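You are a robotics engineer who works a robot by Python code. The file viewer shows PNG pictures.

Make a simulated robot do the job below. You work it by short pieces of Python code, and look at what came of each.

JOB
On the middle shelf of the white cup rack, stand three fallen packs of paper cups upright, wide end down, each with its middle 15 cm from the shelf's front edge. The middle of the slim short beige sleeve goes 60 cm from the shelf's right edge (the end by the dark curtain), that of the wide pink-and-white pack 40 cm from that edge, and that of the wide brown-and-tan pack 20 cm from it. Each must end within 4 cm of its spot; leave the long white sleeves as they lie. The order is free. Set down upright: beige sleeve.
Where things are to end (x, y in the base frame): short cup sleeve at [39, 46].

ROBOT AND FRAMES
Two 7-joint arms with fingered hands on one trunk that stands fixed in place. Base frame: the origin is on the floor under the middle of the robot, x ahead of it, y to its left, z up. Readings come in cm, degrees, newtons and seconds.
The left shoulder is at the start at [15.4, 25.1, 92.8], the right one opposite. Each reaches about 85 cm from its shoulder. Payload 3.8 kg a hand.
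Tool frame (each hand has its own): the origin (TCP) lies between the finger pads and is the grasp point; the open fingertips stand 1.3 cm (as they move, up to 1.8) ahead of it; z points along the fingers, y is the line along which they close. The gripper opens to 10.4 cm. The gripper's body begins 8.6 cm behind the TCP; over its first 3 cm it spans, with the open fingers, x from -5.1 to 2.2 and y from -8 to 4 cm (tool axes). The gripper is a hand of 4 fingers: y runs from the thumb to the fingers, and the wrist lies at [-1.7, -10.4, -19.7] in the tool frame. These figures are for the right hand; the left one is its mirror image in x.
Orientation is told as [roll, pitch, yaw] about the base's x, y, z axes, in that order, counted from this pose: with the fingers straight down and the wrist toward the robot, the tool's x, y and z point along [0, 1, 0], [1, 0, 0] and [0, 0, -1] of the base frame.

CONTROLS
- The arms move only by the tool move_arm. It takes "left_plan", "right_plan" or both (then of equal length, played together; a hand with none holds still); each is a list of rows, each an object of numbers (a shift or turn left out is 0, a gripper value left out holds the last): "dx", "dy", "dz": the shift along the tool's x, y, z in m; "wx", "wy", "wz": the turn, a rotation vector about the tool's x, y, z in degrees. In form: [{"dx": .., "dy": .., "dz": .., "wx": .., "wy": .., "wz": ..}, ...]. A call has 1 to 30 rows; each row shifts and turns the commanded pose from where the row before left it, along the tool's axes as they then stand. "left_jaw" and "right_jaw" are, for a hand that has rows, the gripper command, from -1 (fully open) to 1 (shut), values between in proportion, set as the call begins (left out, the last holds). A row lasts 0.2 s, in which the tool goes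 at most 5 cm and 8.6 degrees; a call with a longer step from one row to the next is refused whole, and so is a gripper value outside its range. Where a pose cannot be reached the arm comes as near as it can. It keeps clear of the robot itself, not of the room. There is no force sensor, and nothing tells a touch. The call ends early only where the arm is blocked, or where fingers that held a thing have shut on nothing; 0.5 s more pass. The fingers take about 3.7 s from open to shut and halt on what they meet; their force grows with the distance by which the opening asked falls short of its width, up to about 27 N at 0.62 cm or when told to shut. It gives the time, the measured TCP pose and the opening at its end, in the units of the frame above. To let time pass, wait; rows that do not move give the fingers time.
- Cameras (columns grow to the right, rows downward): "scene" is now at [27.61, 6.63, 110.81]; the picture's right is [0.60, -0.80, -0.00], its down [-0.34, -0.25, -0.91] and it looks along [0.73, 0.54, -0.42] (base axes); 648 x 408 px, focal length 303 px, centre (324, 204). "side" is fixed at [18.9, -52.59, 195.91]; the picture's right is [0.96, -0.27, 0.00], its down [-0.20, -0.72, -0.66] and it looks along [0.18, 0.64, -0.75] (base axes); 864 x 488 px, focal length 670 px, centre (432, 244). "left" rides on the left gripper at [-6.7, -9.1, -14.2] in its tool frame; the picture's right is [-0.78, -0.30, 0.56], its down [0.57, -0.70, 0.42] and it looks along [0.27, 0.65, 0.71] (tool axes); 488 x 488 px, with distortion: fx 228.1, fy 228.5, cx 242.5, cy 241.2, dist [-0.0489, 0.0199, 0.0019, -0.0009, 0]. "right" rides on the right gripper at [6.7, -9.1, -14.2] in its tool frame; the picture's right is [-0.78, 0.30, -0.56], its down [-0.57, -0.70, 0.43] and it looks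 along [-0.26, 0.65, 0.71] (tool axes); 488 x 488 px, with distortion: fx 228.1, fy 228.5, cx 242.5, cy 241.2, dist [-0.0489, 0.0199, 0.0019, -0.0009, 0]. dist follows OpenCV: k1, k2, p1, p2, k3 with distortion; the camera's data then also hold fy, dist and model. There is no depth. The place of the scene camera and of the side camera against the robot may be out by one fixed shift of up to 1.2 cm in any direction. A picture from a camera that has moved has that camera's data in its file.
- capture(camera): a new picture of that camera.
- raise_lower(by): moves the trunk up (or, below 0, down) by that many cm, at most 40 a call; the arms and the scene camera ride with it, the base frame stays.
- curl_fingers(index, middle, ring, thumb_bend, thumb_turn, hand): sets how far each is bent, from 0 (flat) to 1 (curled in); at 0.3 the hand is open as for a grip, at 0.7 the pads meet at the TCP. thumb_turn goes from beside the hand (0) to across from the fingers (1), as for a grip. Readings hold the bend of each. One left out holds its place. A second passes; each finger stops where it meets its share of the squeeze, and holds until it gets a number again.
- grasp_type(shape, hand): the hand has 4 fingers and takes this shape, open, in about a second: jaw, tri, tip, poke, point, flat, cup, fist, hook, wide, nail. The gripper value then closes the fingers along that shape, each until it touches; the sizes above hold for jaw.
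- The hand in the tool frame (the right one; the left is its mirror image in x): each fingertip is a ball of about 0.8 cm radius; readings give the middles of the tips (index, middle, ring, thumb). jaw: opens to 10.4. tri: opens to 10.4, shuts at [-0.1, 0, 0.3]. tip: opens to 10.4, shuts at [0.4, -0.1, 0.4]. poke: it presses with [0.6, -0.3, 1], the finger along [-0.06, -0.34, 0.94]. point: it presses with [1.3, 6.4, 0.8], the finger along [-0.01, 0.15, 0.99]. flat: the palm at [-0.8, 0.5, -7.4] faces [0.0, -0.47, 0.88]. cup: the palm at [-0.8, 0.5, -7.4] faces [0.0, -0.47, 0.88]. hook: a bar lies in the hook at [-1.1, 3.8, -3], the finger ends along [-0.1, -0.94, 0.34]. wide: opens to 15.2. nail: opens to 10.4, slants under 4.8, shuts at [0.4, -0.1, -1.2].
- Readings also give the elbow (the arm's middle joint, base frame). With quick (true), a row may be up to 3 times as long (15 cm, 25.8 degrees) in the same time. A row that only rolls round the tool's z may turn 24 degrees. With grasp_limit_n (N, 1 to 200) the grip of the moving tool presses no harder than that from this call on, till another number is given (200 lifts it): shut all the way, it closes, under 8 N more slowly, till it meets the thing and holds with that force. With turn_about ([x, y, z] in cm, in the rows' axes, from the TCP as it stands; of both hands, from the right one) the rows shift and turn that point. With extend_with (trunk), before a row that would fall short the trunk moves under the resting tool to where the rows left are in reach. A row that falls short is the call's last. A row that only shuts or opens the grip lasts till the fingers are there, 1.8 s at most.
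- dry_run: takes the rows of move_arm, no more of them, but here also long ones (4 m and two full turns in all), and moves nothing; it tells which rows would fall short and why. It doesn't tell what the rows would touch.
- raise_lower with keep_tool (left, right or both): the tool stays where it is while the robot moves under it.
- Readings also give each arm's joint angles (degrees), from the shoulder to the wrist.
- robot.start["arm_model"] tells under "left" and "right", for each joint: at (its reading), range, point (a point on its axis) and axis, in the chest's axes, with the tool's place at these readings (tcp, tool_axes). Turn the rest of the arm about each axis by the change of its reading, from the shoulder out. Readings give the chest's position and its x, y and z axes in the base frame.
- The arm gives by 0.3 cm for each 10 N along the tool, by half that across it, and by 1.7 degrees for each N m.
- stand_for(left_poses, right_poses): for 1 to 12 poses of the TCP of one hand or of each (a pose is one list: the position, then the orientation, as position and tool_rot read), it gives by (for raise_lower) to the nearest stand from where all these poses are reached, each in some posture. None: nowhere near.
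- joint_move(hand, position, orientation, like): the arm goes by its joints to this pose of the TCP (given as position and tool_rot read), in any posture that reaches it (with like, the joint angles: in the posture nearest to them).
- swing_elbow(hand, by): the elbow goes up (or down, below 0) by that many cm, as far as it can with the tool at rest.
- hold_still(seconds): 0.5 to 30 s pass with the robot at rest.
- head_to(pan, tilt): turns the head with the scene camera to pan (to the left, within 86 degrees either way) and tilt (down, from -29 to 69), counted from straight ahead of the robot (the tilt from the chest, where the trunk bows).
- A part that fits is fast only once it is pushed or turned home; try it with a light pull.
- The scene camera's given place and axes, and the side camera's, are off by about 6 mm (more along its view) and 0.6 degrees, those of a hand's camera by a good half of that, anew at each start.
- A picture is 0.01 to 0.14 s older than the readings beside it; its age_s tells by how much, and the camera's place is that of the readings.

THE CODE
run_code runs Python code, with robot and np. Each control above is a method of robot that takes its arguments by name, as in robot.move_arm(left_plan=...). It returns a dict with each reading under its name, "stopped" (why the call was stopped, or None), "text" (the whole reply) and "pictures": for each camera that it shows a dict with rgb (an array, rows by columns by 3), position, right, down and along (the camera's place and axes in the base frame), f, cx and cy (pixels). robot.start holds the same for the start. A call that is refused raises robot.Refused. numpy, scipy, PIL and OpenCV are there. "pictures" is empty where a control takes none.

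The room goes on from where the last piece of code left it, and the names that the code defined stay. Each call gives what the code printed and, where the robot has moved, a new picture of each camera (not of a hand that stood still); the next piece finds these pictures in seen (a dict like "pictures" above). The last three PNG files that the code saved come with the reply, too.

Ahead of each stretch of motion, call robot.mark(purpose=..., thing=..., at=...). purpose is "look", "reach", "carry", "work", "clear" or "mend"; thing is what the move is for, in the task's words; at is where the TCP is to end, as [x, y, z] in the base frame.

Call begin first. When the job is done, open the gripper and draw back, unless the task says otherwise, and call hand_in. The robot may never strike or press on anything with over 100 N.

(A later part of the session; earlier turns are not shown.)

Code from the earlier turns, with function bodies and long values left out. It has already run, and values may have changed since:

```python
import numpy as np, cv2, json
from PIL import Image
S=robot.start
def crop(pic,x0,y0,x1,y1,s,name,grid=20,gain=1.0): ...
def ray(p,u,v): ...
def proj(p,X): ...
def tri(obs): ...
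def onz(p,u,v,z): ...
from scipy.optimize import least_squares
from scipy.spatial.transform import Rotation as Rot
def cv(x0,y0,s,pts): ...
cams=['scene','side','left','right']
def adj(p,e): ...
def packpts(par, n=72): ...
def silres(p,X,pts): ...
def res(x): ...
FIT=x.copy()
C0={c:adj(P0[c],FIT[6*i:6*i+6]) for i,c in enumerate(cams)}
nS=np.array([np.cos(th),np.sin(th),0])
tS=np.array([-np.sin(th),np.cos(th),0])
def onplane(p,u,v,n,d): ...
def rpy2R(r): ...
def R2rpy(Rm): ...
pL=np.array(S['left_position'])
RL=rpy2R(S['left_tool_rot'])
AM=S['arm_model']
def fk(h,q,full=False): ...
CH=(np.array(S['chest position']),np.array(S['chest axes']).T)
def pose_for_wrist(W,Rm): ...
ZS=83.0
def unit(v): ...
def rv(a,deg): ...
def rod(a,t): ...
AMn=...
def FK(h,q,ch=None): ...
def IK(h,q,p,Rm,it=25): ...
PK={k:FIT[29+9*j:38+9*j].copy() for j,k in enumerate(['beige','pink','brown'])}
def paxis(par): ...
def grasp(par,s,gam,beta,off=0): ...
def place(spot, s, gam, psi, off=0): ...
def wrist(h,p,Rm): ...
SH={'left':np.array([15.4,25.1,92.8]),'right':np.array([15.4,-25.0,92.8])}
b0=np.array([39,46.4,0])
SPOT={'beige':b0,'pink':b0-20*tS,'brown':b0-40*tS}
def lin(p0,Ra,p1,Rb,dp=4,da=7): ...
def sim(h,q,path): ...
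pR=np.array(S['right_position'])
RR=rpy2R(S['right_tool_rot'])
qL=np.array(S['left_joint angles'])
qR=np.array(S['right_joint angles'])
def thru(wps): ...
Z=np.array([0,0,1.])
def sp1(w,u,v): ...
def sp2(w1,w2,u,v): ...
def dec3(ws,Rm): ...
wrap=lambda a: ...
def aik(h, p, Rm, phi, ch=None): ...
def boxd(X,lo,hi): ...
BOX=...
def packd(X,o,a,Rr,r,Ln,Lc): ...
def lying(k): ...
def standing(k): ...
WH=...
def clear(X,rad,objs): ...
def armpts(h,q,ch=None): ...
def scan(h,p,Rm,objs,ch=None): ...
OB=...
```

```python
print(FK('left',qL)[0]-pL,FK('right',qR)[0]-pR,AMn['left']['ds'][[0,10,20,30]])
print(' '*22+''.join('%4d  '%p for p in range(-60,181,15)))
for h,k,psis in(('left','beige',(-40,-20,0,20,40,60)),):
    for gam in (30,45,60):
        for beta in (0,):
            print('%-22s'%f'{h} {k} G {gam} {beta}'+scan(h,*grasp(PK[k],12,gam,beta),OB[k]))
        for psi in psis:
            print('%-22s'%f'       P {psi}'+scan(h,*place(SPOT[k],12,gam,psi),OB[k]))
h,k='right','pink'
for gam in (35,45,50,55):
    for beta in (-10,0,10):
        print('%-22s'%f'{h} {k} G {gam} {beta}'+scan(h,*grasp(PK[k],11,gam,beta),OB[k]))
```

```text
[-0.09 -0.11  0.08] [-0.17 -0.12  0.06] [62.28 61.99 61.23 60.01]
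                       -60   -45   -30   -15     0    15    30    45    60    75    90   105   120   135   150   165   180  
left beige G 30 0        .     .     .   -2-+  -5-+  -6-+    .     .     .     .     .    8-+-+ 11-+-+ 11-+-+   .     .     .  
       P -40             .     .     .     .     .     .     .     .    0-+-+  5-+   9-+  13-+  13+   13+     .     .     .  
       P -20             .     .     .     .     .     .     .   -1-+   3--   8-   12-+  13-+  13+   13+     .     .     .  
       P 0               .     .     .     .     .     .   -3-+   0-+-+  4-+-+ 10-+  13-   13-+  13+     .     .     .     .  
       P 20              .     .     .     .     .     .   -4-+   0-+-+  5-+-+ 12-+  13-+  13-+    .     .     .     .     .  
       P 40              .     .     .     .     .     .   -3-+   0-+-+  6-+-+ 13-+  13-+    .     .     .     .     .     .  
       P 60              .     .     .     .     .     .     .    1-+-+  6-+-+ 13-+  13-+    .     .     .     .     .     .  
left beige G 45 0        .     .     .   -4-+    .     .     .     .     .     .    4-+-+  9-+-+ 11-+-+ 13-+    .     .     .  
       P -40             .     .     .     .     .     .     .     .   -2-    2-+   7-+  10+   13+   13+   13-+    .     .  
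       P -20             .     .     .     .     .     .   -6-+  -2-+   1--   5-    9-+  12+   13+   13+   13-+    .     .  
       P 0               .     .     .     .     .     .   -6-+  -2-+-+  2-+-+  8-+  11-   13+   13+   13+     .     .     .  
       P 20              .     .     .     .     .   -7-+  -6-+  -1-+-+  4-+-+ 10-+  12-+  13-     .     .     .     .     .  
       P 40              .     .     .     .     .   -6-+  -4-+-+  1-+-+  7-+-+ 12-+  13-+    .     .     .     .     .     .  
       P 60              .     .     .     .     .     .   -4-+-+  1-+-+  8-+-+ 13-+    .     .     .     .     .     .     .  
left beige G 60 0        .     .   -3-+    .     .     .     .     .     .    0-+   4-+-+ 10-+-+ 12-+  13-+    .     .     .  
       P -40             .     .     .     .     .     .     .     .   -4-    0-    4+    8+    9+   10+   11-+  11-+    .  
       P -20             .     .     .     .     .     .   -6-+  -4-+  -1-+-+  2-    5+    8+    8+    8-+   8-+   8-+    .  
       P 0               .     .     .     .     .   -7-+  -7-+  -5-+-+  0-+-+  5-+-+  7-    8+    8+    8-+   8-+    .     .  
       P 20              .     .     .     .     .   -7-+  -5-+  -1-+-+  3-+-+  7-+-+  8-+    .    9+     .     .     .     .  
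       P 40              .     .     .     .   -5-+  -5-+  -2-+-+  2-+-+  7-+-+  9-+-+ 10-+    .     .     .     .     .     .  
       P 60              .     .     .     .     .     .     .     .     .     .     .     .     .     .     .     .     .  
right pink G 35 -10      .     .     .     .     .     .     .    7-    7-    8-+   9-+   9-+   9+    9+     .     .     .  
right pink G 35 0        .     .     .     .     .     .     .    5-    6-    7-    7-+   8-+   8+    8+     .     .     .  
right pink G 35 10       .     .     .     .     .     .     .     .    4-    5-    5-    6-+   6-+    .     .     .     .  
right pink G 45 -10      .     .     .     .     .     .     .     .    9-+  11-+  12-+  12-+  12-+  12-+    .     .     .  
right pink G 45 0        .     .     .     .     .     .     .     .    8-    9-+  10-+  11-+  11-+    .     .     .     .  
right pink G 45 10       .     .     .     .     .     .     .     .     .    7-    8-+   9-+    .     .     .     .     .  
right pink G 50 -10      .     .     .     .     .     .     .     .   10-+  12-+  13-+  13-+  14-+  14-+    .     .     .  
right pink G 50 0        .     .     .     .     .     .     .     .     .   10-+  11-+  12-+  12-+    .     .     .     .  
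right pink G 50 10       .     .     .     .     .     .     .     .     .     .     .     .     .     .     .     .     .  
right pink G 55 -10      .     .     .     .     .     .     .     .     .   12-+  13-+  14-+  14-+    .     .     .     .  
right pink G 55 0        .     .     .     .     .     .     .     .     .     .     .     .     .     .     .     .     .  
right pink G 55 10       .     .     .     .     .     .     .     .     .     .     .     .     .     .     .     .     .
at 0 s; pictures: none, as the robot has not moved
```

```python
from scipy.interpolate import PchipInterpolator
from scipy.spatial.transform import Slerp
ST=dict(S)
def cur(h): return np.array(ST[h+'_position'],float),rpy2R(ST[h+'_tool_rot'])
def chest(): return np.array(ST['chest position']),np.array(ST['chest axes']).T
def rows(p,Rm,path):
    out=[]
    for p1,R1 in path:
        d=Rm.T@(p1-p)/100;w=np.degrees(Rot.from_matrix(Rm.T@R1).as_rotvec())
        out.append(dict(zip(['dx','dy','dz','wx','wy','wz'],map(float,np.r_[d,w]))));p,Rm=p1,R1
    return out
def bez(P,u):
    P=[np.array(p,float) for p in P]
    while len(P)>1:P=[a*(1-u)+b*u for a,b in zip(P[:-1],P[1:])]
    return P[0]
def timed(fn,dp=3.2,da=7.0,e0=True,e1=True):
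    us=np.linspace(0,1,201);F=[fn(u) for u in us]
    c=np.r_[0,np.cumsum([max(np.linalg.norm(b[0]-a[0])/dp,np.degrees(Rot.from_matrix(a[1].T@b[1]).magnitude())/da,1e-6) for a,b in zip(F[:-1],F[1:])])]
    n=1
    while True:
        v=np.ones(n)
        for i,f in enumerate((0.3,0.65)):
            if i<n:
                if e0:v[i]=min(v[i],f)
                if e1:v[n-1-i]=min(v[n-1-i],f)
        if v.sum()>=c[-1]:break
        n+=1
    return [fn(np.interp(s,c,us)) for s in np.cumsum(v)/v.sum()*c[-1]]
def curve(P,Ra,Rb,r0=0,r1=1,**kw):
    r=Rot.from_matrix(Ra.T@Rb).as_rotvec()
    def fn(u):
        f=np.clip((u-r0)/(r1-r0),0,1);f=f*f*(3-2*f)*0.5+0.5*f
        return bez(P,u),Ra@Rot.from_rotvec(r*f).as_matrix()
    return timed(fn,**kw)
def handpts(h,w=10.4):
    y=w/2+0.8;P=[];Rd=[]
    def seg(a,b,ra,rb,n=5):P.extend(np.linspace(a,b,n));Rd.extend(np.linspace(ra,rb,n))
    seg([0,-2.9,-9.7],[0,-y,0.2],1.7,0.9,8);seg([1.2,3,-8],[1.2,y,0.3],1,.85,7)
    for xx in(-1.1,-3.5): seg([xx,3,-8],[xx,3+(y-3)*.5+1.8,-4.1],1,1);seg([xx,3+(y-3)*.5+1.8,-4.1],[xx,y,0.3],1,.85)
    for xx in(0.7,-3.4):seg([xx,2.5,-8.5],[xx,-5,-12.5],1.7,2)
    seg([-1.7,-6,-13.8],[-1.7,-10.9,-20],3.6,3.8,3);P.append([6.9,-9.8,-15]);Rd.append(2.5)
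    P=np.array(P,float)
    if h=='left':P[:,0]*=-1
    return P,np.array(Rd)
def check(h,path,objs,w=10.4,held=None):
    HP,HR=handpts(h,w);o=[]
    for p,Rm in path:
        s='%s %.1f'%clear(p+HP@Rm.T,HR,objs)[::-1]
        if held is not None:s+='/%s %.1f'%clear(p+held@Rm.T,0,objs)[::-1]
        o.append(s)
    print(len(path),'rows:',' | '.join(o))
def dry(h,path,start=None):
    r=robot.dry_run(**{h+'_plan':rows(*(start or cur(h)),path)});print(r['text']);return r
def show(r):
    ST.update({k:v for k,v in r.items() if k not in('pictures','text')})
    print('stopped',r['stopped'],'t',r.get('time'),'chest',r.get('chest position'))
def go(h,path,**kw):
    r=robot.move_arm(**{h+'_plan':rows(*cur(h),path)},**kw);show(r)
    for k in('position','tool_rot','width','joint angles','elbow'):print(' ',k,ST[h+'_'+k],end='')
    p,Rm=cur(h);print('\n  err',p-path[-1][0],np.degrees(Rot.from_matrix(Rm.T@path[-1][1]).magnitude()).round(1));return r
gB=grasp(PK['beige'],12.3,52,0,-0.4);preB=gB[0]+7*Z+2.5*paxis(PK['beige'])
pathB=curve([pL,preB+7*Z+2*paxis(PK['beige'])-np.array([4,0,0]),preB],RL,gB[1],0,0.9)
check('left',pathB+[gB],{k:lying(k) for k in PK})
fB=place(SPOT['beige'],12.3,52,5,-0.4)
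dry('left',pathB+[gB,(gB[0]+7*Z,gB[1]),(fB[0]+4*Z,fB[1]),fB])
print(fB[0]+np.array(S['left_fingertips'])@fB[1].T)
for k,gam,beta,psis in(('pink',45,-4,(100,110,120)),('brown',45,10,(60,70,80,90))):
    g=grasp(PK[k],11,gam,beta)
    for psi in psis:
        f=place(SPOT[k],11,gam,psi);print(k,psi)
        c=curve([g[0],g[0]+12*Z-4*nS,f[0]+7*Z,f[0]+2*Z],g[1],f[1],0.15,0.95)
        dry('right',[(g[0]-11*g[1][:,2],g[1]),g]+c[1::2]+[f])
```

```text
13 rows: beam 13.1 | beam 13.5 | beam 14.2 | beige 14.4 | beige 12.5 | beige 10.6 | beige 8.8 | beige 7.3 | beige 6.0 | beige 4.9 | beige 4.4 | beige 4.1 | beige 0.7
every row is in reach
left fingertips at the last pose, as now bent (base frame): [[44.9, 45.4, 96.3], [44.9, 46.8, 94.4], [44.8, 48.6, 92.8], [33.0, 45.3, 95.4]]
[[44.95 45.57 96.09]
 [45.01 46.91 94.12]
 [44.82 48.64 92.56]
 [33.02 45.34 95.29]]
pink 100
right hand would fall short: row 15, 16, 17 (row 15: joint 7 at its end (1 is at the shoulder); short by 1.0 cm and 9.0 degrees; another posture of the arm reaches the last pose; with extend_with the robot looks for a place from which the rows are in reach)
right fingertips at the last pose, as now bent (base frame): [[51.2, 37.7, 93.2], [52.9, 38.1, 94.8], [54.3, 38.3, 96.8], [54.0, 26.1, 94.2]]
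pink 110
right hand would fall short: row 15, 16, 17 (row 15: joint 7 at its end (1 is at the shoulder); short by 1.0 cm and 10.0 degrees; another posture of the arm reaches the last pose; with extend_with the robot looks for a place from which the rows are in reach)
right fingertips at the last pose, as now bent (base frame): [[50.3, 37.4, 93.2], [51.8, 38.0, 94.8], [53.2, 38.4, 96.8], [55.0, 26.4, 94.2]]
pink 120
right hand would fall short: row 16, 17 (row 16: joint 1, 2, 5 at its end (1 is at the shoulder); short by 0.4 cm and 3.0 degrees; another posture of the arm reaches the last pose; with extend_with the robot looks for a place from which the rows are in reach)
right fingertips at the last pose, as now bent (base frame): [[49.4, 36.8, 93.2], [50.8, 37.7, 94.8], [52.0, 38.4, 96.8], [55.9, 26.9, 94.2]]
brown 60
every row is in reach
right fingertips at the last pose, as now bent (base frame): [[69.4, 23.3, 93.2], [70.9, 22.5, 94.8], [72.1, 21.7, 96.8], [64.1, 12.6, 94.2]]
brown 70
right hand would fall short: row 13 (row 13: joint 7 at its end (1 is at the shoulder); short by 0.4 cm and 3.0 degrees; another posture of the arm reaches the last pose; with extend_with the robot looks for a place from which the rows are in reach)
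right fingertips at the last pose, as now bent (base frame): [[68.4, 23.6, 93.2], [70.0, 23.1, 94.8], [71.3, 22.5, 96.8], [65.0, 12.2, 94.2]]
brown 80
right hand would fall short: row 13, 14 (row 13: joint 7 at its end (1 is at the shoulder); short by 1.3 cm and 11.0 degrees; another posture of the arm reaches the last pose; with extend_with the robot looks for a place from which the rows are in reach)
right fingertips at the last pose, as now bent (base frame): [[67.4, 23.8, 93.2], [69.1, 23.6, 94.8], [70.4, 23.2, 96.7], [66.0, 11.9, 94.2]]
brown 90
right hand would fall short: row 13, 14, 15 (row 13: joint 7 at its end (1 is at the shoulder); short by 1.6 cm and 16.0 degrees; another posture of the arm reaches the last pose; with extend_with the robot looks for a place from which the rows are in reach)
right fingertips at the last pose, as now bent (base frame): [[66.3, 23.7, 93.2], [68.0, 23.8, 94.8], [69.4, 23.7, 96.8], [67.0, 11.8, 94.2]]
at 0 s; pictures: scene, side
```

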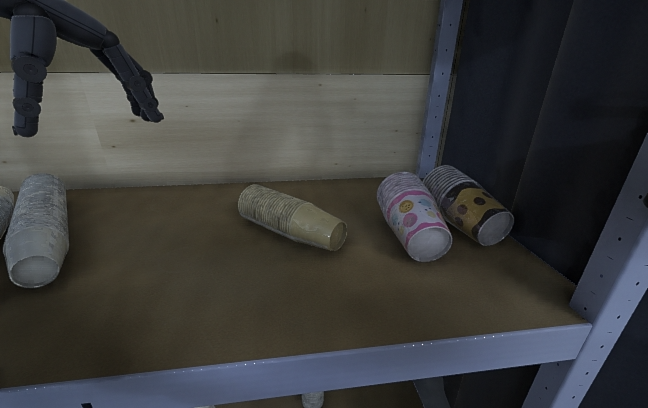

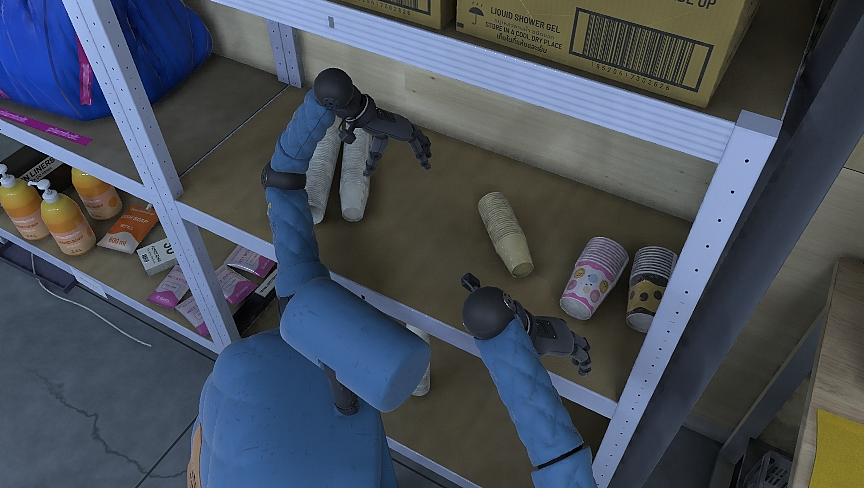

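```python
robot.mark(purpose='reach',thing='slim short beige sleeve',at=[float(v) for v in gB[0].round(1)])
r=go('left',pathB,left_jaw=-1)
Q,E,er=sim('left',qL,pathB);print(Q[-1],E[-1])
```

```text
stopped None t 3.6 chest [14.09, 0.03, 93.28]
  position [60.69, 35.19, 93.32]  tool_rot [38.7, -0.1, -0.7]  width 10.35  joint angles [-7.6, 136.4, 46.1, 115.2, 76.8, -83.7, 45.2]  elbow [28.79, 45.76, 113.74]
  err [-0.01  0.04  0.26] 0.2
[ -3.15 140.88  38.63 115.12  79.95 -77.45  46.86] [ 28.19  44.05 115.71]
at 4 s; pictures: scene, left, side
```

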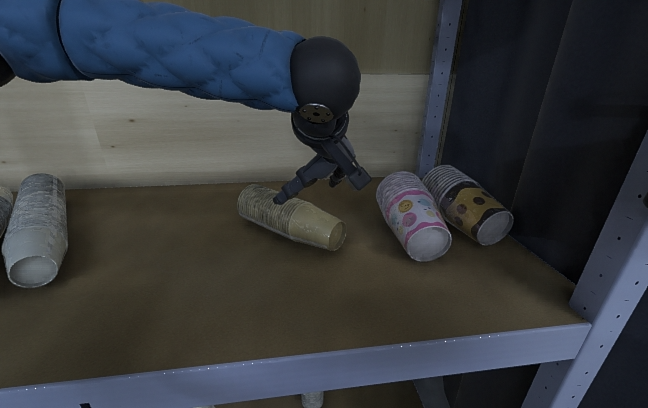

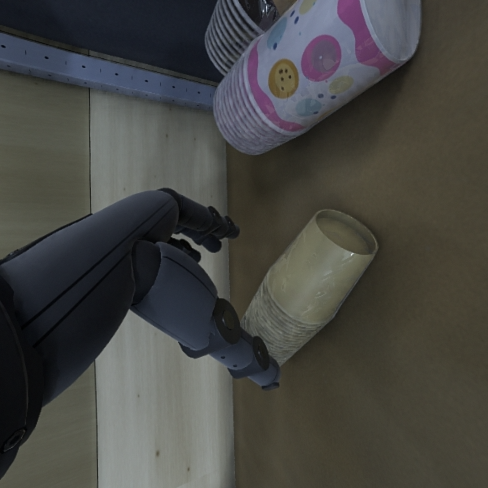

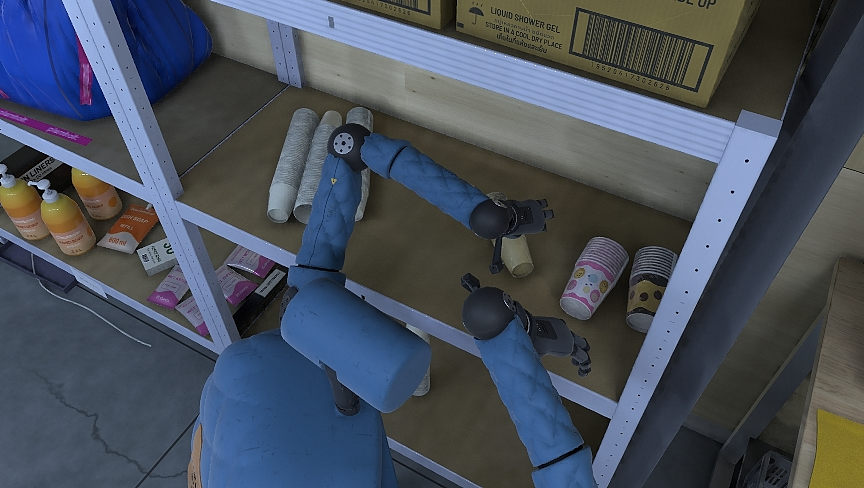

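```python
def cam(c,pics=None):
    p=(pics or seen)[c];i=cams.index(c)
    return adj(p,FIT[6*i:6*i+6]) if i<2 else p
def overlay(p,Xs,name,box=None,s=3,gain=1.4):
    H,Wd=p['rgb'].shape[:2];x0,y0,x1,y1=box or (0,0,Wd,H)
    crop(p,x0,y0,x1,y1,s,name,gain=gain,grid=20 if s>=3 else 50);im=np.array(Image.open(name))
    for X in Xs:
        for u,v in proj(p,X):
            if abs(u)<5000 and abs(v)<5000: cv2.circle(im,(int((u-x0)*s),int((v-y0)*s)),1,(255,0,0),-1)
    Image.fromarray(im).save(name)
P1=dict(seen)
overlay(cam('left'),[packpts(PK[k]) for k in PK],'a.png',(180,0,440,400),3)
print(onz(cam('side'),277,213,87),onz(cam('side'),303,213,87))
```

```text
[12.65 59.99 87.  ] [18.35 58.35 87.  ]
at 4 s; pictures: a.png
```

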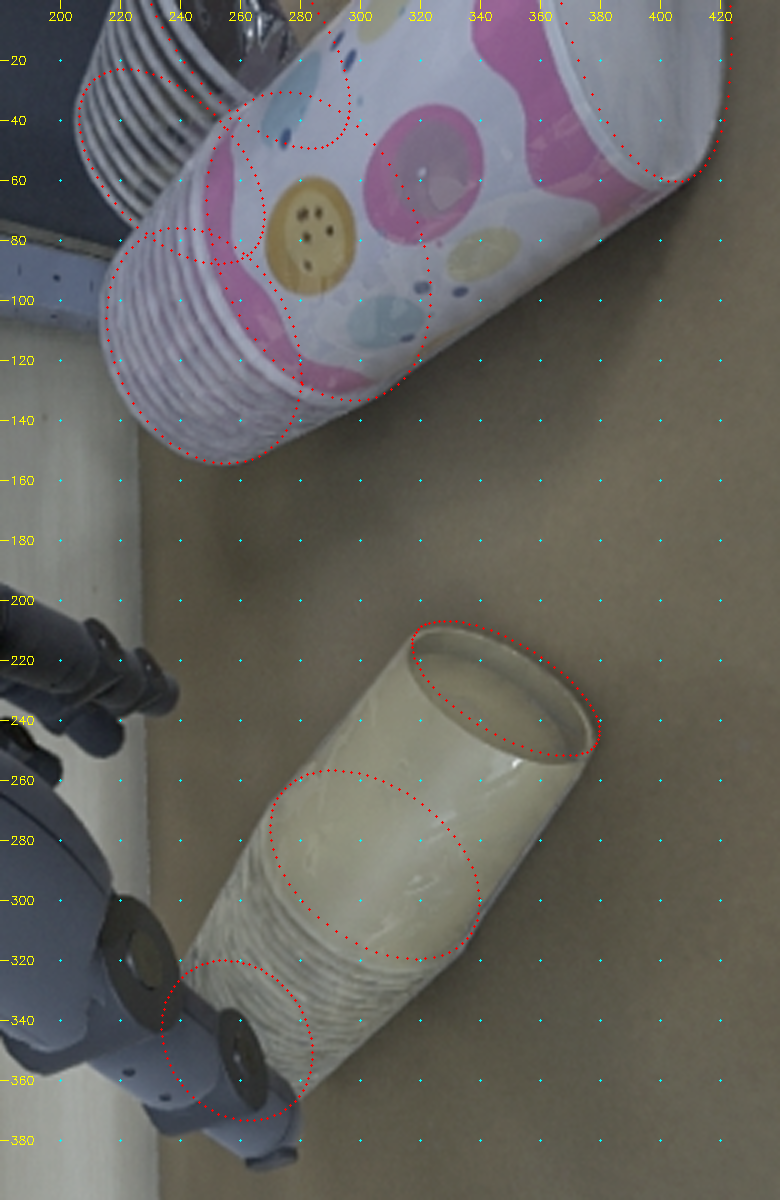

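```python
WH['w2']=(np.array([31,93,87.]),unit([-12.6,-35,0]),4.2,3,38,30);WH['w3']=(np.array([22,96,87.]),unit([-9.4,-36,0]),4.2,3,38,30)
CH=chest()
q0=np.array(ST['left_joint angles']);p,Rm=cur('left')
down=curve([p,gB[0]+2*Z,gB[0]],Rm,gB[1],dp=2)
Q,E,er=sim('left',q0,down);qg=Q[-1];print(qg,E[-1])
for psi in (-30,-15,0,15,30,45):
  for hh,r0,r1 in((4,0.15,0.95),(4,0.15,0.6),(4,0.5,1)):
    f=place(SPOT['beige'],12.3,52,psi,-0.4)
    c=curve([gB[0],gB[0]+16*Z,f[0]+8*Z,f[0]+hh*Z],gB[1],f[1],r0,r1)
    Q,E,er=sim('left',qg,c+[f]);print(psi,r0,r1,Q[-1].round(),E[-1],round(er,3),min(clear(*armpts('left',q),OB['beige']) for q in Q))
heldB=(packpts(PK['beige'],24)-gB[0])@gB[1]
ql=sim('left',qg,lin(*gB,gB[0]+6*Z,gB[1]))[0][-1]
for psi in (0,15,30):
  f=place(SPOT['beige'],12.3,52,psi,-0.4)
  for phi in (80,90,100):
    qs=aik('left',f[0]+3*Z,f[1],phi)
    if not qs:continue
    q1=min(qs,key=lambda q:np.abs(q-ql).sum());print(psi,phi,q1.round(),FK('left',q1)[2][3], sim('left',q1,[f])[1])
    if phi==90:
        pth=[FK('left',q)[:2] for q in np.linspace(ql,q1,8)];print([a[0].round().tolist() for a in pth]);check('left',pth,OB['beige'],7,heldB)
```

```text
[-12.55 131.44  40.37 121.22  66.49 -80.15  51.75] [ 30.06  47.85 110.41]
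-30 0.15 0.95 [  12.   77.   52.   88.  139. -111.   11.] [16.51 56.87 87.34] 0.001 (-5.4, 'w2')
-30 0.15 0.6 [   3.   78.   59.   88.  141. -109.    9.] [15.67 57.03 88.25] 0.001 (-5.0, 'w2')
-30 0.5 1 [  22.   75.   47.   88.  137. -113.   14.] [17.6  56.63 86.3 ] 0.001 (-5.6, 'w2')
-15 0.15 0.95 [  20.   68.   59.   97.  127. -110.   27.] [16.76 55.75 82.76] 0.001 (-5.7, 'shelf')
-15 0.15 0.6 [  10.   69.   64.   97.  130. -107.   25.] [15.12 56.09 83.82] 0.001 (-5.3, 'w2')
-15 0.5 1 [  28.   65.   55.   97.  125. -114.   30.] [18.53 55.31 81.83] 0.001 (-6.7, 'shelf')
0 0.15 0.95 [  25.   61.   66.  106.  116. -111.   41.] [17.56 54.48 79.56] 0.001 (-7.7, 'shelf')
0 0.15 0.6 [  16.   63.   70.  106.  119. -107.   39.] [15.36 54.9  80.4 ] 0.001 (-7.9, 'shelf')
0 0.5 1 [  32.   59.   63.  106.  114. -115.   43.] [19.41 54.05 79.03] 0.001 (-7.8, 'shelf')
15 0.15 0.95 [  29.   57.   70.  116.  106. -113.   53.] [18.51 53.41 77.54] 0.001 (-7.2, 'shelf')
15 0.15 0.6 [  20.   58.   74.  116.  108. -108.   52.] [16.04 53.83 78.06] 0.001 (-7.3, 'shelf')
15 0.5 1 [  31.   56.   69.  116.  105. -115.   54.] [19.28 53.26 77.44] 0.001 (-7.5, 'shelf')
30 0.15 0.95 [  29.   54.   75.  126.   97. -115.   65.] [18.67 52.86 76.59] 0.001 (-8.0, 'shelf')
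30 0.15 0.6 [  24.   55.   77.  126.   99. -111.   64.] [16.89 53.11 76.78] 0.001 (-7.8, 'shelf')
30 0.5 1 [  29.   54.   75.  126.   97. -115.   65.] [18.67 52.86 76.59] 0.001 (-8.0, 'shelf')
45 0.15 0.95 [  25.   55.   79.  136.   90. -115.   77.] [17.2  52.99 76.6 ] 0.001 (-7.7, 'shelf')
45 0.15 0.6 [  26.   55.   78.  136.   90. -115.   77.] [17.4  52.97 76.58] 0.001 (-7.7, 'shelf')
45 0.5 1 [  26.   55.   78.  136.   90. -115.   77.] [17.4  52.97 76.58] 0.001 (-7.7, 'shelf')
0 80 [ 97. 121. -54. 103. 154. -76.   9.] [ 1.86 53.81 98.08] [[ 1.06 53.52 97.48]]
0 90 [ 86. 126. -51. 103. 162. -73.   1.] [  1.06  52.5  101.67] [[  0.55  52.46 100.93]]
[[61.0, 38.0, 92.0], [56.0, 42.0, 93.0], [51.0, 45.0, 93.0], [47.0, 47.0, 93.0], [44.0, 47.0, 94.0], [41.0, 47.0, 94.0], [40.0, 46.0, 96.0], [39.0, 46.0, 98.0]]
8 rows: shelf 7.3/shelf 6.0 | shelf 7.4/shelf 5.8 | shelf 7.5/shelf 4.6 | shelf 7.6/shelf 2.7 | shelf 8.1/shelf 0.8 | shelf 8.1/shelf -0.3 | shelf 9.2/shelf 0.4 | w1 11.3/shelf 3.0
15 80 [100. 129. -55. 113. 148. -64.  21.] [-2.32 51.44 98.01] [[-3.01 51.13 97.1 ]]
15 90 [ 90. 134. -54. 113. 157. -60.  12.] [ -3.11  49.81 101.82] [[ -3.57  49.8  100.85]]
[[61.0, 38.0, 92.0], [56.0, 41.0, 93.0], [52.0, 44.0, 94.0], [48.0, 46.0, 94.0], [44.0, 46.0, 94.0], [42.0, 46.0, 95.0], [40.0, 46.0, 96.0], [39.0, 46.0, 98.0]]
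8 rows: shelf 7.3/shelf 6.0 | shelf 7.7/shelf 6.1 | shelf 8.2/shelf 5.1 | shelf 8.6/shelf 3.5 | shelf 9.2/shelf 1.6 | shelf 9.2/shelf 0.4 | shelf 9.9/shelf 0.7 | w1 11.0/shelf 3.0
30 80 [102. 137. -54. 123. 138. -54.  37.] [-5.66 48.83 98.1 ] [[-6.29 48.48 97.03]]
30 90 [ 92. 142. -54. 123. 148. -49.  28.] [ -6.45  46.82 102.03] [[ -6.87  46.81 100.99]]
[[61.0, 38.0, 92.0], [57.0, 40.0, 93.0], [53.0, 43.0, 94.0], [49.0, 45.0, 95.0], [45.0, 46.0, 95.0], [42.0, 46.0, 96.0], [41.0, 46.0, 97.0], [39.0, 46.0, 98.0]]
8 rows: shelf 7.3/shelf 6.0 | shelf 8.1/shelf 6.3 | shelf 8.9/shelf 5.8 | shelf 9.7/shelf 4.4 | shelf 10.5/shelf 2.7 | shelf 10.6/shelf 1.3 | shelf 10.7/shelf 1.2 | w1 10.6/shelf 3.0
30 100 [ 84. 147. -54. 123. 160. -45.  16.] [ -6.47  44.67 105.96] [[ -6.74  45.01 104.94]]
at 4 s; pictures: none, as the robot has not moved
```

```python
r=go('left',down)
r=robot.move_arm(left_plan=[{}],left_jaw=1,grasp_limit_n=15);show(r);print(r['text'])
```

```text
stopped None t 5.3 chest [14.09, 0.04, 93.28]
  position [60.76, 37.52, 86.02]  tool_rot [38.7, 0.0, -0.7]  width 10.35  joint angles [-12.3, 132.1, 39.9, 121.1, 66.5, -79.8, 52.3]  elbow [29.59, 47.75, 110.69]
  err [ 0.04 -0.13 -0.06] 0.2
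stopped None t 7.5 chest [14.09, 0.04, 93.28]
time: 7.5
left_position: [60.71, 37.5, 86.02]
left_tool_rot: [38.7, 0.0, -0.7]
left_width: 6.29
left_shape: jaw
left_bend: [0.48, 0.46, 0.48, 0.45, 0.99]
left_fingertips: [[-1.07, 3.63, 0.41], [1.12, 3.99, 0.43], [3.35, 3.76, 0.0], [-0.09, -4.05, 0.35]]
left_joint angles: [-12.3, 132.1, 39.9, 121.3, 66.5, -79.9, 52.4]
left_elbow: [29.59, 47.75, 110.69]
right_position: [49.98, -2.18, 103.02]
right_tool_rot: [-0.2, 0.1, 0.0]
right_width: 10.37
right_shape: jaw
right_bend: [0.3, 0.3, 0.3, 0.3, 0.98]
right_fingertips: [[1.25, 5.91, 0.27], [-1.09, 6.02, 0.4], [-3.48, 5.92, 0.03], [0.0, -5.99, 0.11]]
right_joint angles: [142.9, 15.3, -65.7, 101.9, -90.6, 113.5, -94.7]
right_elbow: [41.87, -31.08, 110.45]
left joints allow a turn about the tool's z of: [130.0, -60.0]
trunk travel left (down, up): [-8.5, 67.1]
chest position: [14.09, 0.04, 93.28]
chest axes: [[0.9307, -0.0003, -0.3659], [0.0, 1.0, -0.0009], [0.3659, 0.0008, 0.9307]]
head pan, tilt: [36.6, 24.8]
at 8 s; pictures: scene, left, side
```

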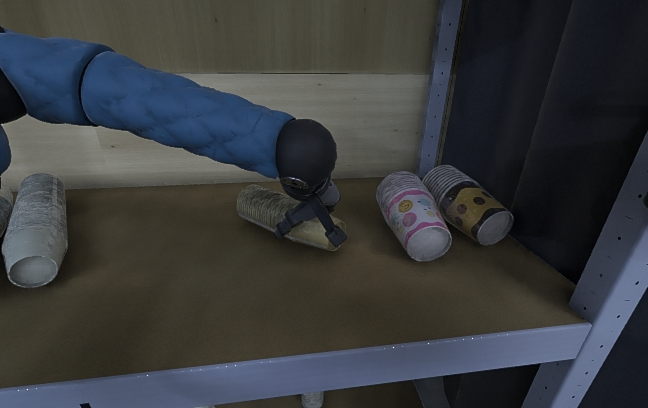

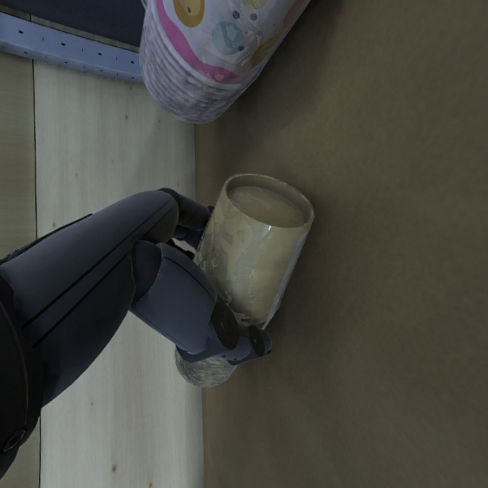

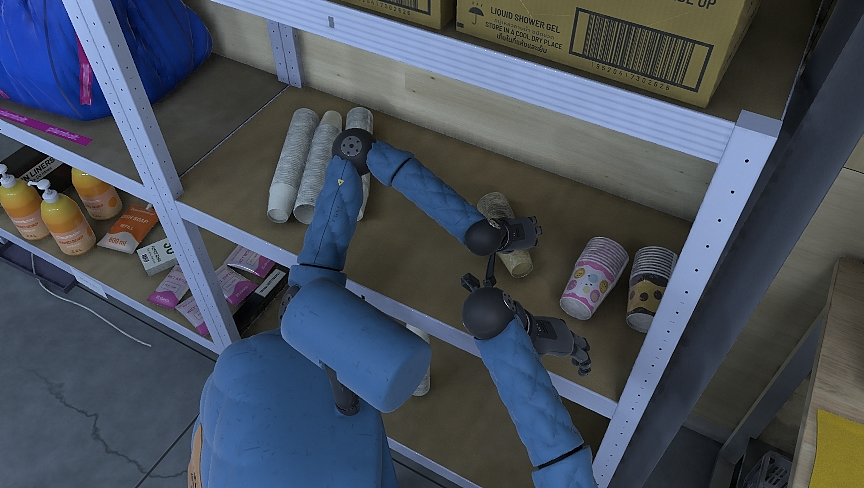

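```python
P2=dict(seen)
fB=place(SPOT['beige'],12.3,52,30,-0.4)
robot.mark(purpose='carry',thing='slim short beige sleeve',at=[float(v) for v in fB[0].round(1)])
p,Rm=cur('left');heldB=(packpts(PK['beige'])-p)@Rm
r=go('left',curve([p,p+6*Z,p+np.array([-2,1,11])],Rm,Rm,dp=2.8));print(ST['left_fingertips'])
p,Rm=cur('left');overlay(cam('left',r['pictures']),[p+heldB@Rm.T],'a.png',(150,150,350,410),4)
```

```text
stopped None t 9.2 chest [13.94, 0.12, 93.4]
  position [58.58, 38.49, 97.11]  tool_rot [38.5, 0.0, -0.7]  width 6.24  joint angles [-0.8, 130.6, 45.3, 115.0, 78.8, -86.0, 36.9]  elbow [25.87, 48.05, 113.08]
  err [-0.13 -0.01  0.09] 0.2
[[-1.07, 3.63, 0.41], [1.08, 3.89, 0.43], [3.29, 3.63, -0.05], [-0.06, -4.18, 0.2]]
at 9 s; pictures: scene, left, side, a.png
```

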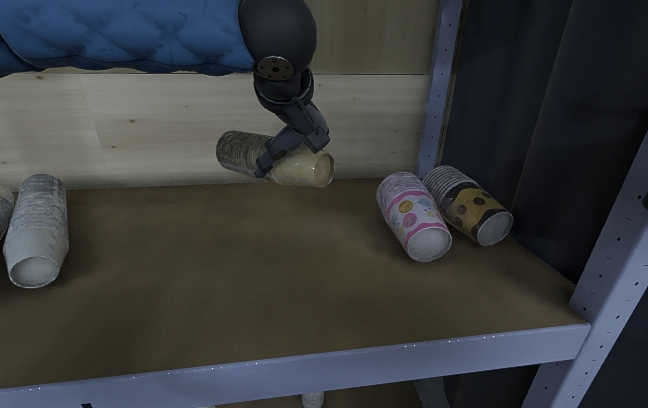

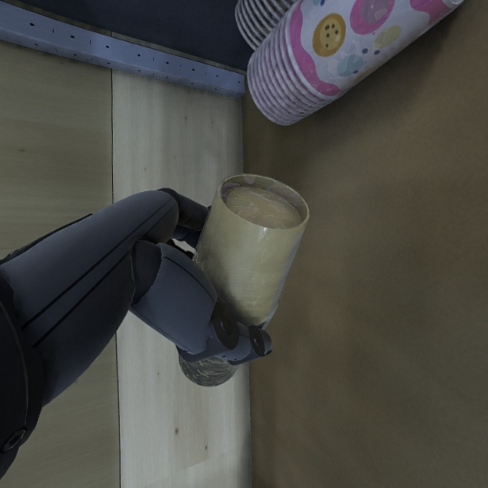

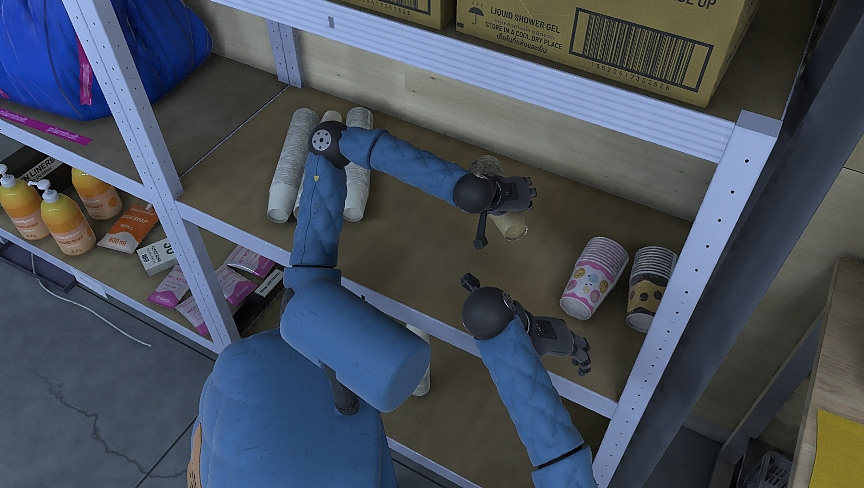

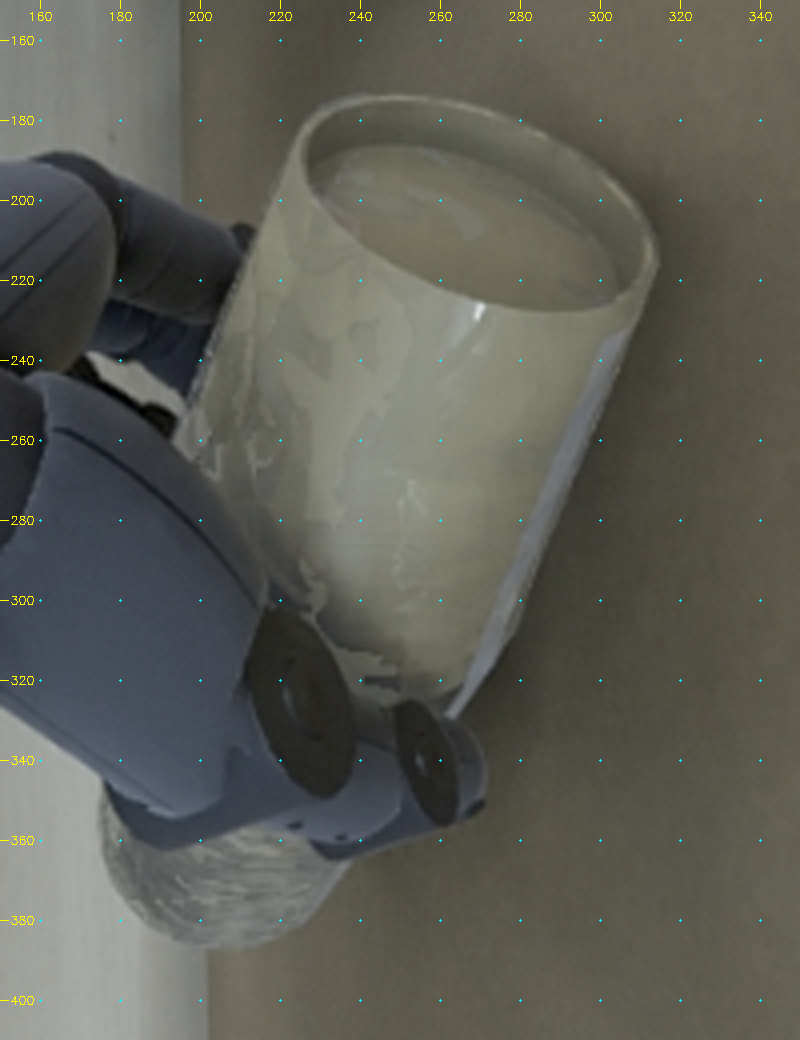

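```python
P3=dict(seen);p,Rm=cur('left')
overlay(cam('left'),[p+heldB@Rm.T],'a.png',(150,150,350,410),4)
overlay(cam('scene'),[p+heldB@Rm.T],'b.png',(200,110,350,210),7)
overlay(cam('side'),[p+heldB@Rm.T],'c.png',(450,140,550,260),7)
```

```text
at 9 s; pictures: a.png, b.png, c.png
```

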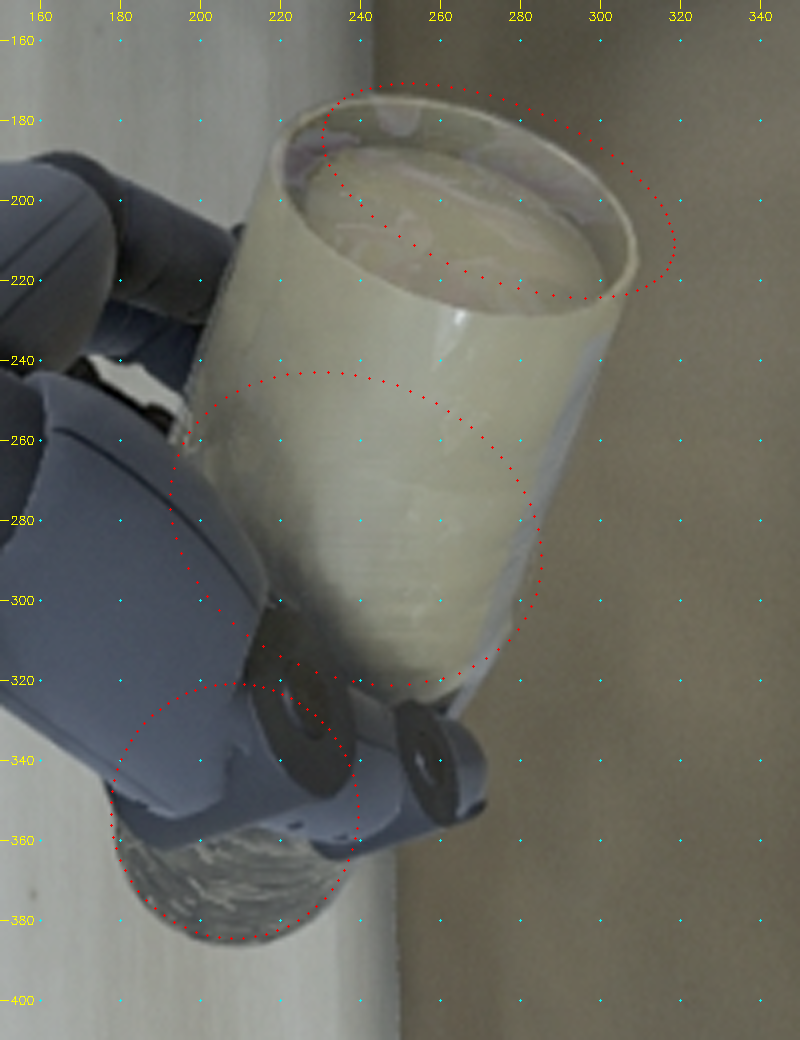

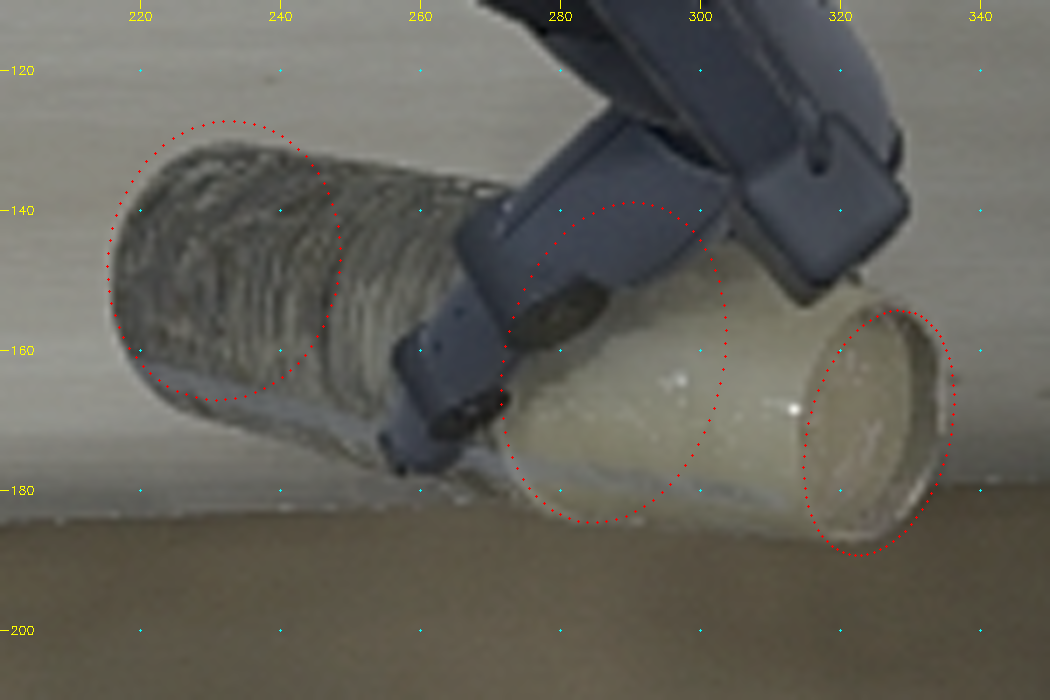

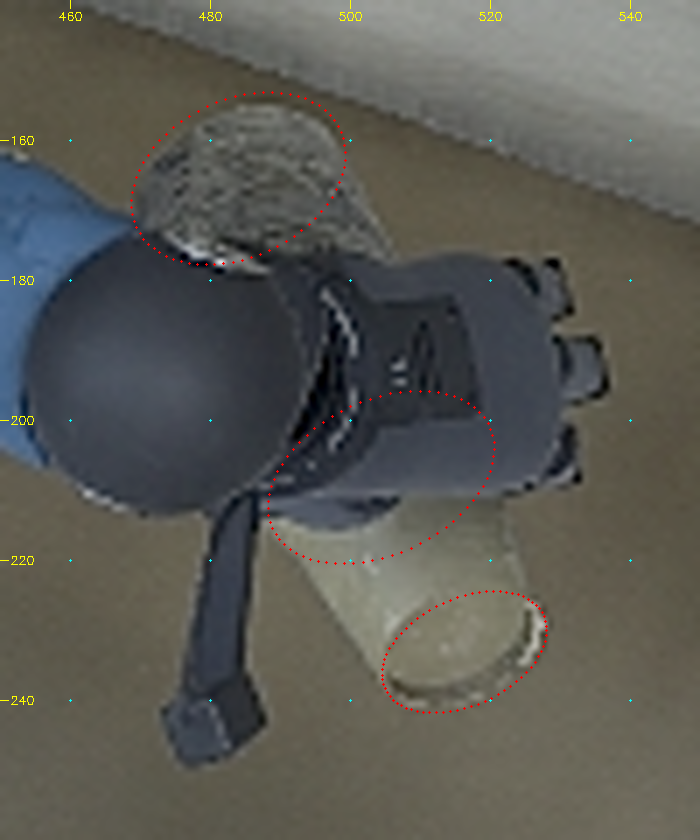

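```python
def pp(o,a,dims,n=72):
    Rr,r,Ln,Lc=dims;u=unit(np.cross(a,[0.3,0.5,0.81]) if abs(a@unit([0.3,0.5,0.81]))<0.95 else np.cross(a,[1,0,0]));v=np.cross(a,u)
    t=np.linspace(0,2*np.pi,n,endpoint=False);c=np.outer(np.cos(t),u)+np.outer(np.sin(t),v)
    return np.vstack([o+Rr*c,o+Lc*a+Rr*c,o+Ln*a+r*c])
def fitpack(k,o0,a0,sils,rims=()):
    u=unit(np.cross(a0,[0.9,0.1,0.3]));v=np.cross(a0,u)
    def f(x):
        X=pp(o0+x[:3],unit(a0+x[3]*u+x[4]*v),PK[k][5:]);r=list(x[:3]*0.3)
        for c,pts in sils:r+=list(silres(c,X,pts))
        for c,pts in rims:r+=list(silres(c,X[144:],pts))
        return np.array(r)
    s=least_squares(f,np.zeros(5),loss='soft_l1');x=s.x;a=unit(a0+x[3]*u+x[4]*v)
    print('rms',np.sqrt(np.mean(s.fun**2)).round(2),'shift',x[:3],'turn',np.degrees(np.arccos(min(1,a@a0))).round(1))
    return o0+x[:3],a
Xw=p+heldB@Rm.T;o0=Xw[:72].mean(0);a0=unit(Xw[144:].mean(0)-o0)
o,a=fitpack('beige',o0,a0,[(cam('left'),cv(150,150,4,[(240,265),(205,365),(580,430),(515,630),(125,880),(170,932),(235,947),(310,915)])),
 (cam('scene'),cv(200,110,7,[(112,290),(145,190),(230,141),(480,181),(140,370),(215,420),(370,468),(600,523),(850,543),(948,400)])),
 (cam('side'),cv(450,140,7,[(135,205),(180,135),(270,101),(340,140),(388,240),(330,605),(395,695),(546,630)]))],
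 [(cam('left'),cv(150,150,4,[(273,165),(310,110),(390,95),(520,130),(610,195),(639,260),(600,305),(530,317),(420,298),(320,240)]))])
HB=((o-p)@Rm,a@Rm);print(HB)
def upright(H,Rnom,spot,dz=0):
    a=Rnom@H[1];ax=np.cross(a,Z);Rf=Rot.from_rotvec(unit(ax)*np.arccos(np.clip(a@Z,-1,1))).as_matrix()@Rnom
    return np.array([spot[0],spot[1],ZS+dz])-Rf@H[0],Rf
CH=chest();fB2=upright(HB,fB[1],SPOT['beige']);print(fB2[0],R2rpy(fB2[1]))
q0=np.array(ST['left_joint angles']);heldB=pp(*HB,PK['beige'][5:])
q1=min(aik('left',fB2[0]+4.5*Z,fB2[1],80),key=lambda q:np.abs(q-q0).sum());print(q1,FK('left',q1)[2][3])
Qs=np.linspace(q0,q1,10);check('left',[FK('left',q)[:2] for q in Qs],OB['beige'],6.3,heldB);print([clear(*armpts('left',q),OB['beige']) for q in Qs]);print([FK('left',q)[2][3].round().tolist() for q in Qs])
```

```text
rms 1.25 shift [-0.12  0.19 -0.34] turn 2.6
(array([10.02, -0.13,  7.71]), array([-0.76,  0.  , -0.65]))
[39.43 45.86 95.62] [-49.3   -0.13  30.  ]
[ 97.64 135.47 -48.12 121.26 137.78 -56.31  39.28] [-5.01 49.22 99.74]
10 rows: shelf 12.3/shelf 10.8 | shelf 13.2/shelf 10.9 | shelf 13.9/shelf 10.4 | shelf 14.4/shelf 9.4 | shelf 14.7/shelf 8.0 | shelf 15.0/shelf 6.3 | shelf 14.6/shelf 4.8 | shelf 13.9/shelf 3.7 | shelf 13.5/shelf 3.6 | w1 12.9/shelf 4.5
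[(12.8, 'shelf'), (13.3, 'shelf'), (13.6, 'shelf'), (13.8, 'shelf'), (13.8, 'shelf'), (13.8, 'shelf'), (13.8, 'shelf'), (13.8, 'shelf'), (13.8, 'shelf'), (13.3, 'w3')]
[[26.0, 48.0, 113.0], [22.0, 48.0, 114.0], [18.0, 48.0, 115.0], [14.0, 48.0, 115.0], [10.0, 49.0, 114.0], [6.0, 49.0, 113.0], [2.0, 49.0, 110.0], [-1.0, 49.0, 107.0], [-3.0, 49.0, 104.0], [-5.0, 49.0, 100.0]]
at 9 s; pictures: none, as the robot has not moved
```

```python
fl=lambda v:[float(a) for a in v]
def jm(h,p,Rm,q):
    r=robot.joint_move(hand=h,position=fl(p),orientation=fl(R2rpy(Rm)),like=fl(q));show(r)
    for k in('position','tool_rot','width','joint angles','elbow','fingertips'):print(' ',k,ST[h+'_'+k],end='')
    print();return r
r=jm('left',fB2[0]+4.5*Z,fB2[1],q1)
def snap(*cs): return {c:robot.capture(camera=c)['pictures'][c] for c in cs}
P4=snap('scene','left','side');p,Rm=cur('left')
overlay(cam('left',P4),[p+heldB@Rm.T],'a.png',(150,150,350,410),4)
overlay(cam('scene',P4),[p+heldB@Rm.T],'b.png',(60,50,230,300),4)
overlay(cam('side',P4),[p+heldB@Rm.T],'c.png',(360,130,460,250),7)
```

```text
stopped None t 13.1 chest [13.96, 0.15, 93.31]
  position [39.48, 45.89, 100.13]  tool_rot [-49.4, 0.2, 29.8]  width 6.24  joint angles [95.1, 136.7, -47.5, 121.1, 140.2, -54.8, 37.3]  elbow [-5.09, 48.91, 100.72]  fingertips [[-1.07, 3.63, 0.41], [1.08, 3.89, 0.43], [3.29, 3.67, 0.01], [-0.06, -4.18, 0.2]]
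at 13 s; pictures: scene, left, side, a.png, b.png, c.png
```

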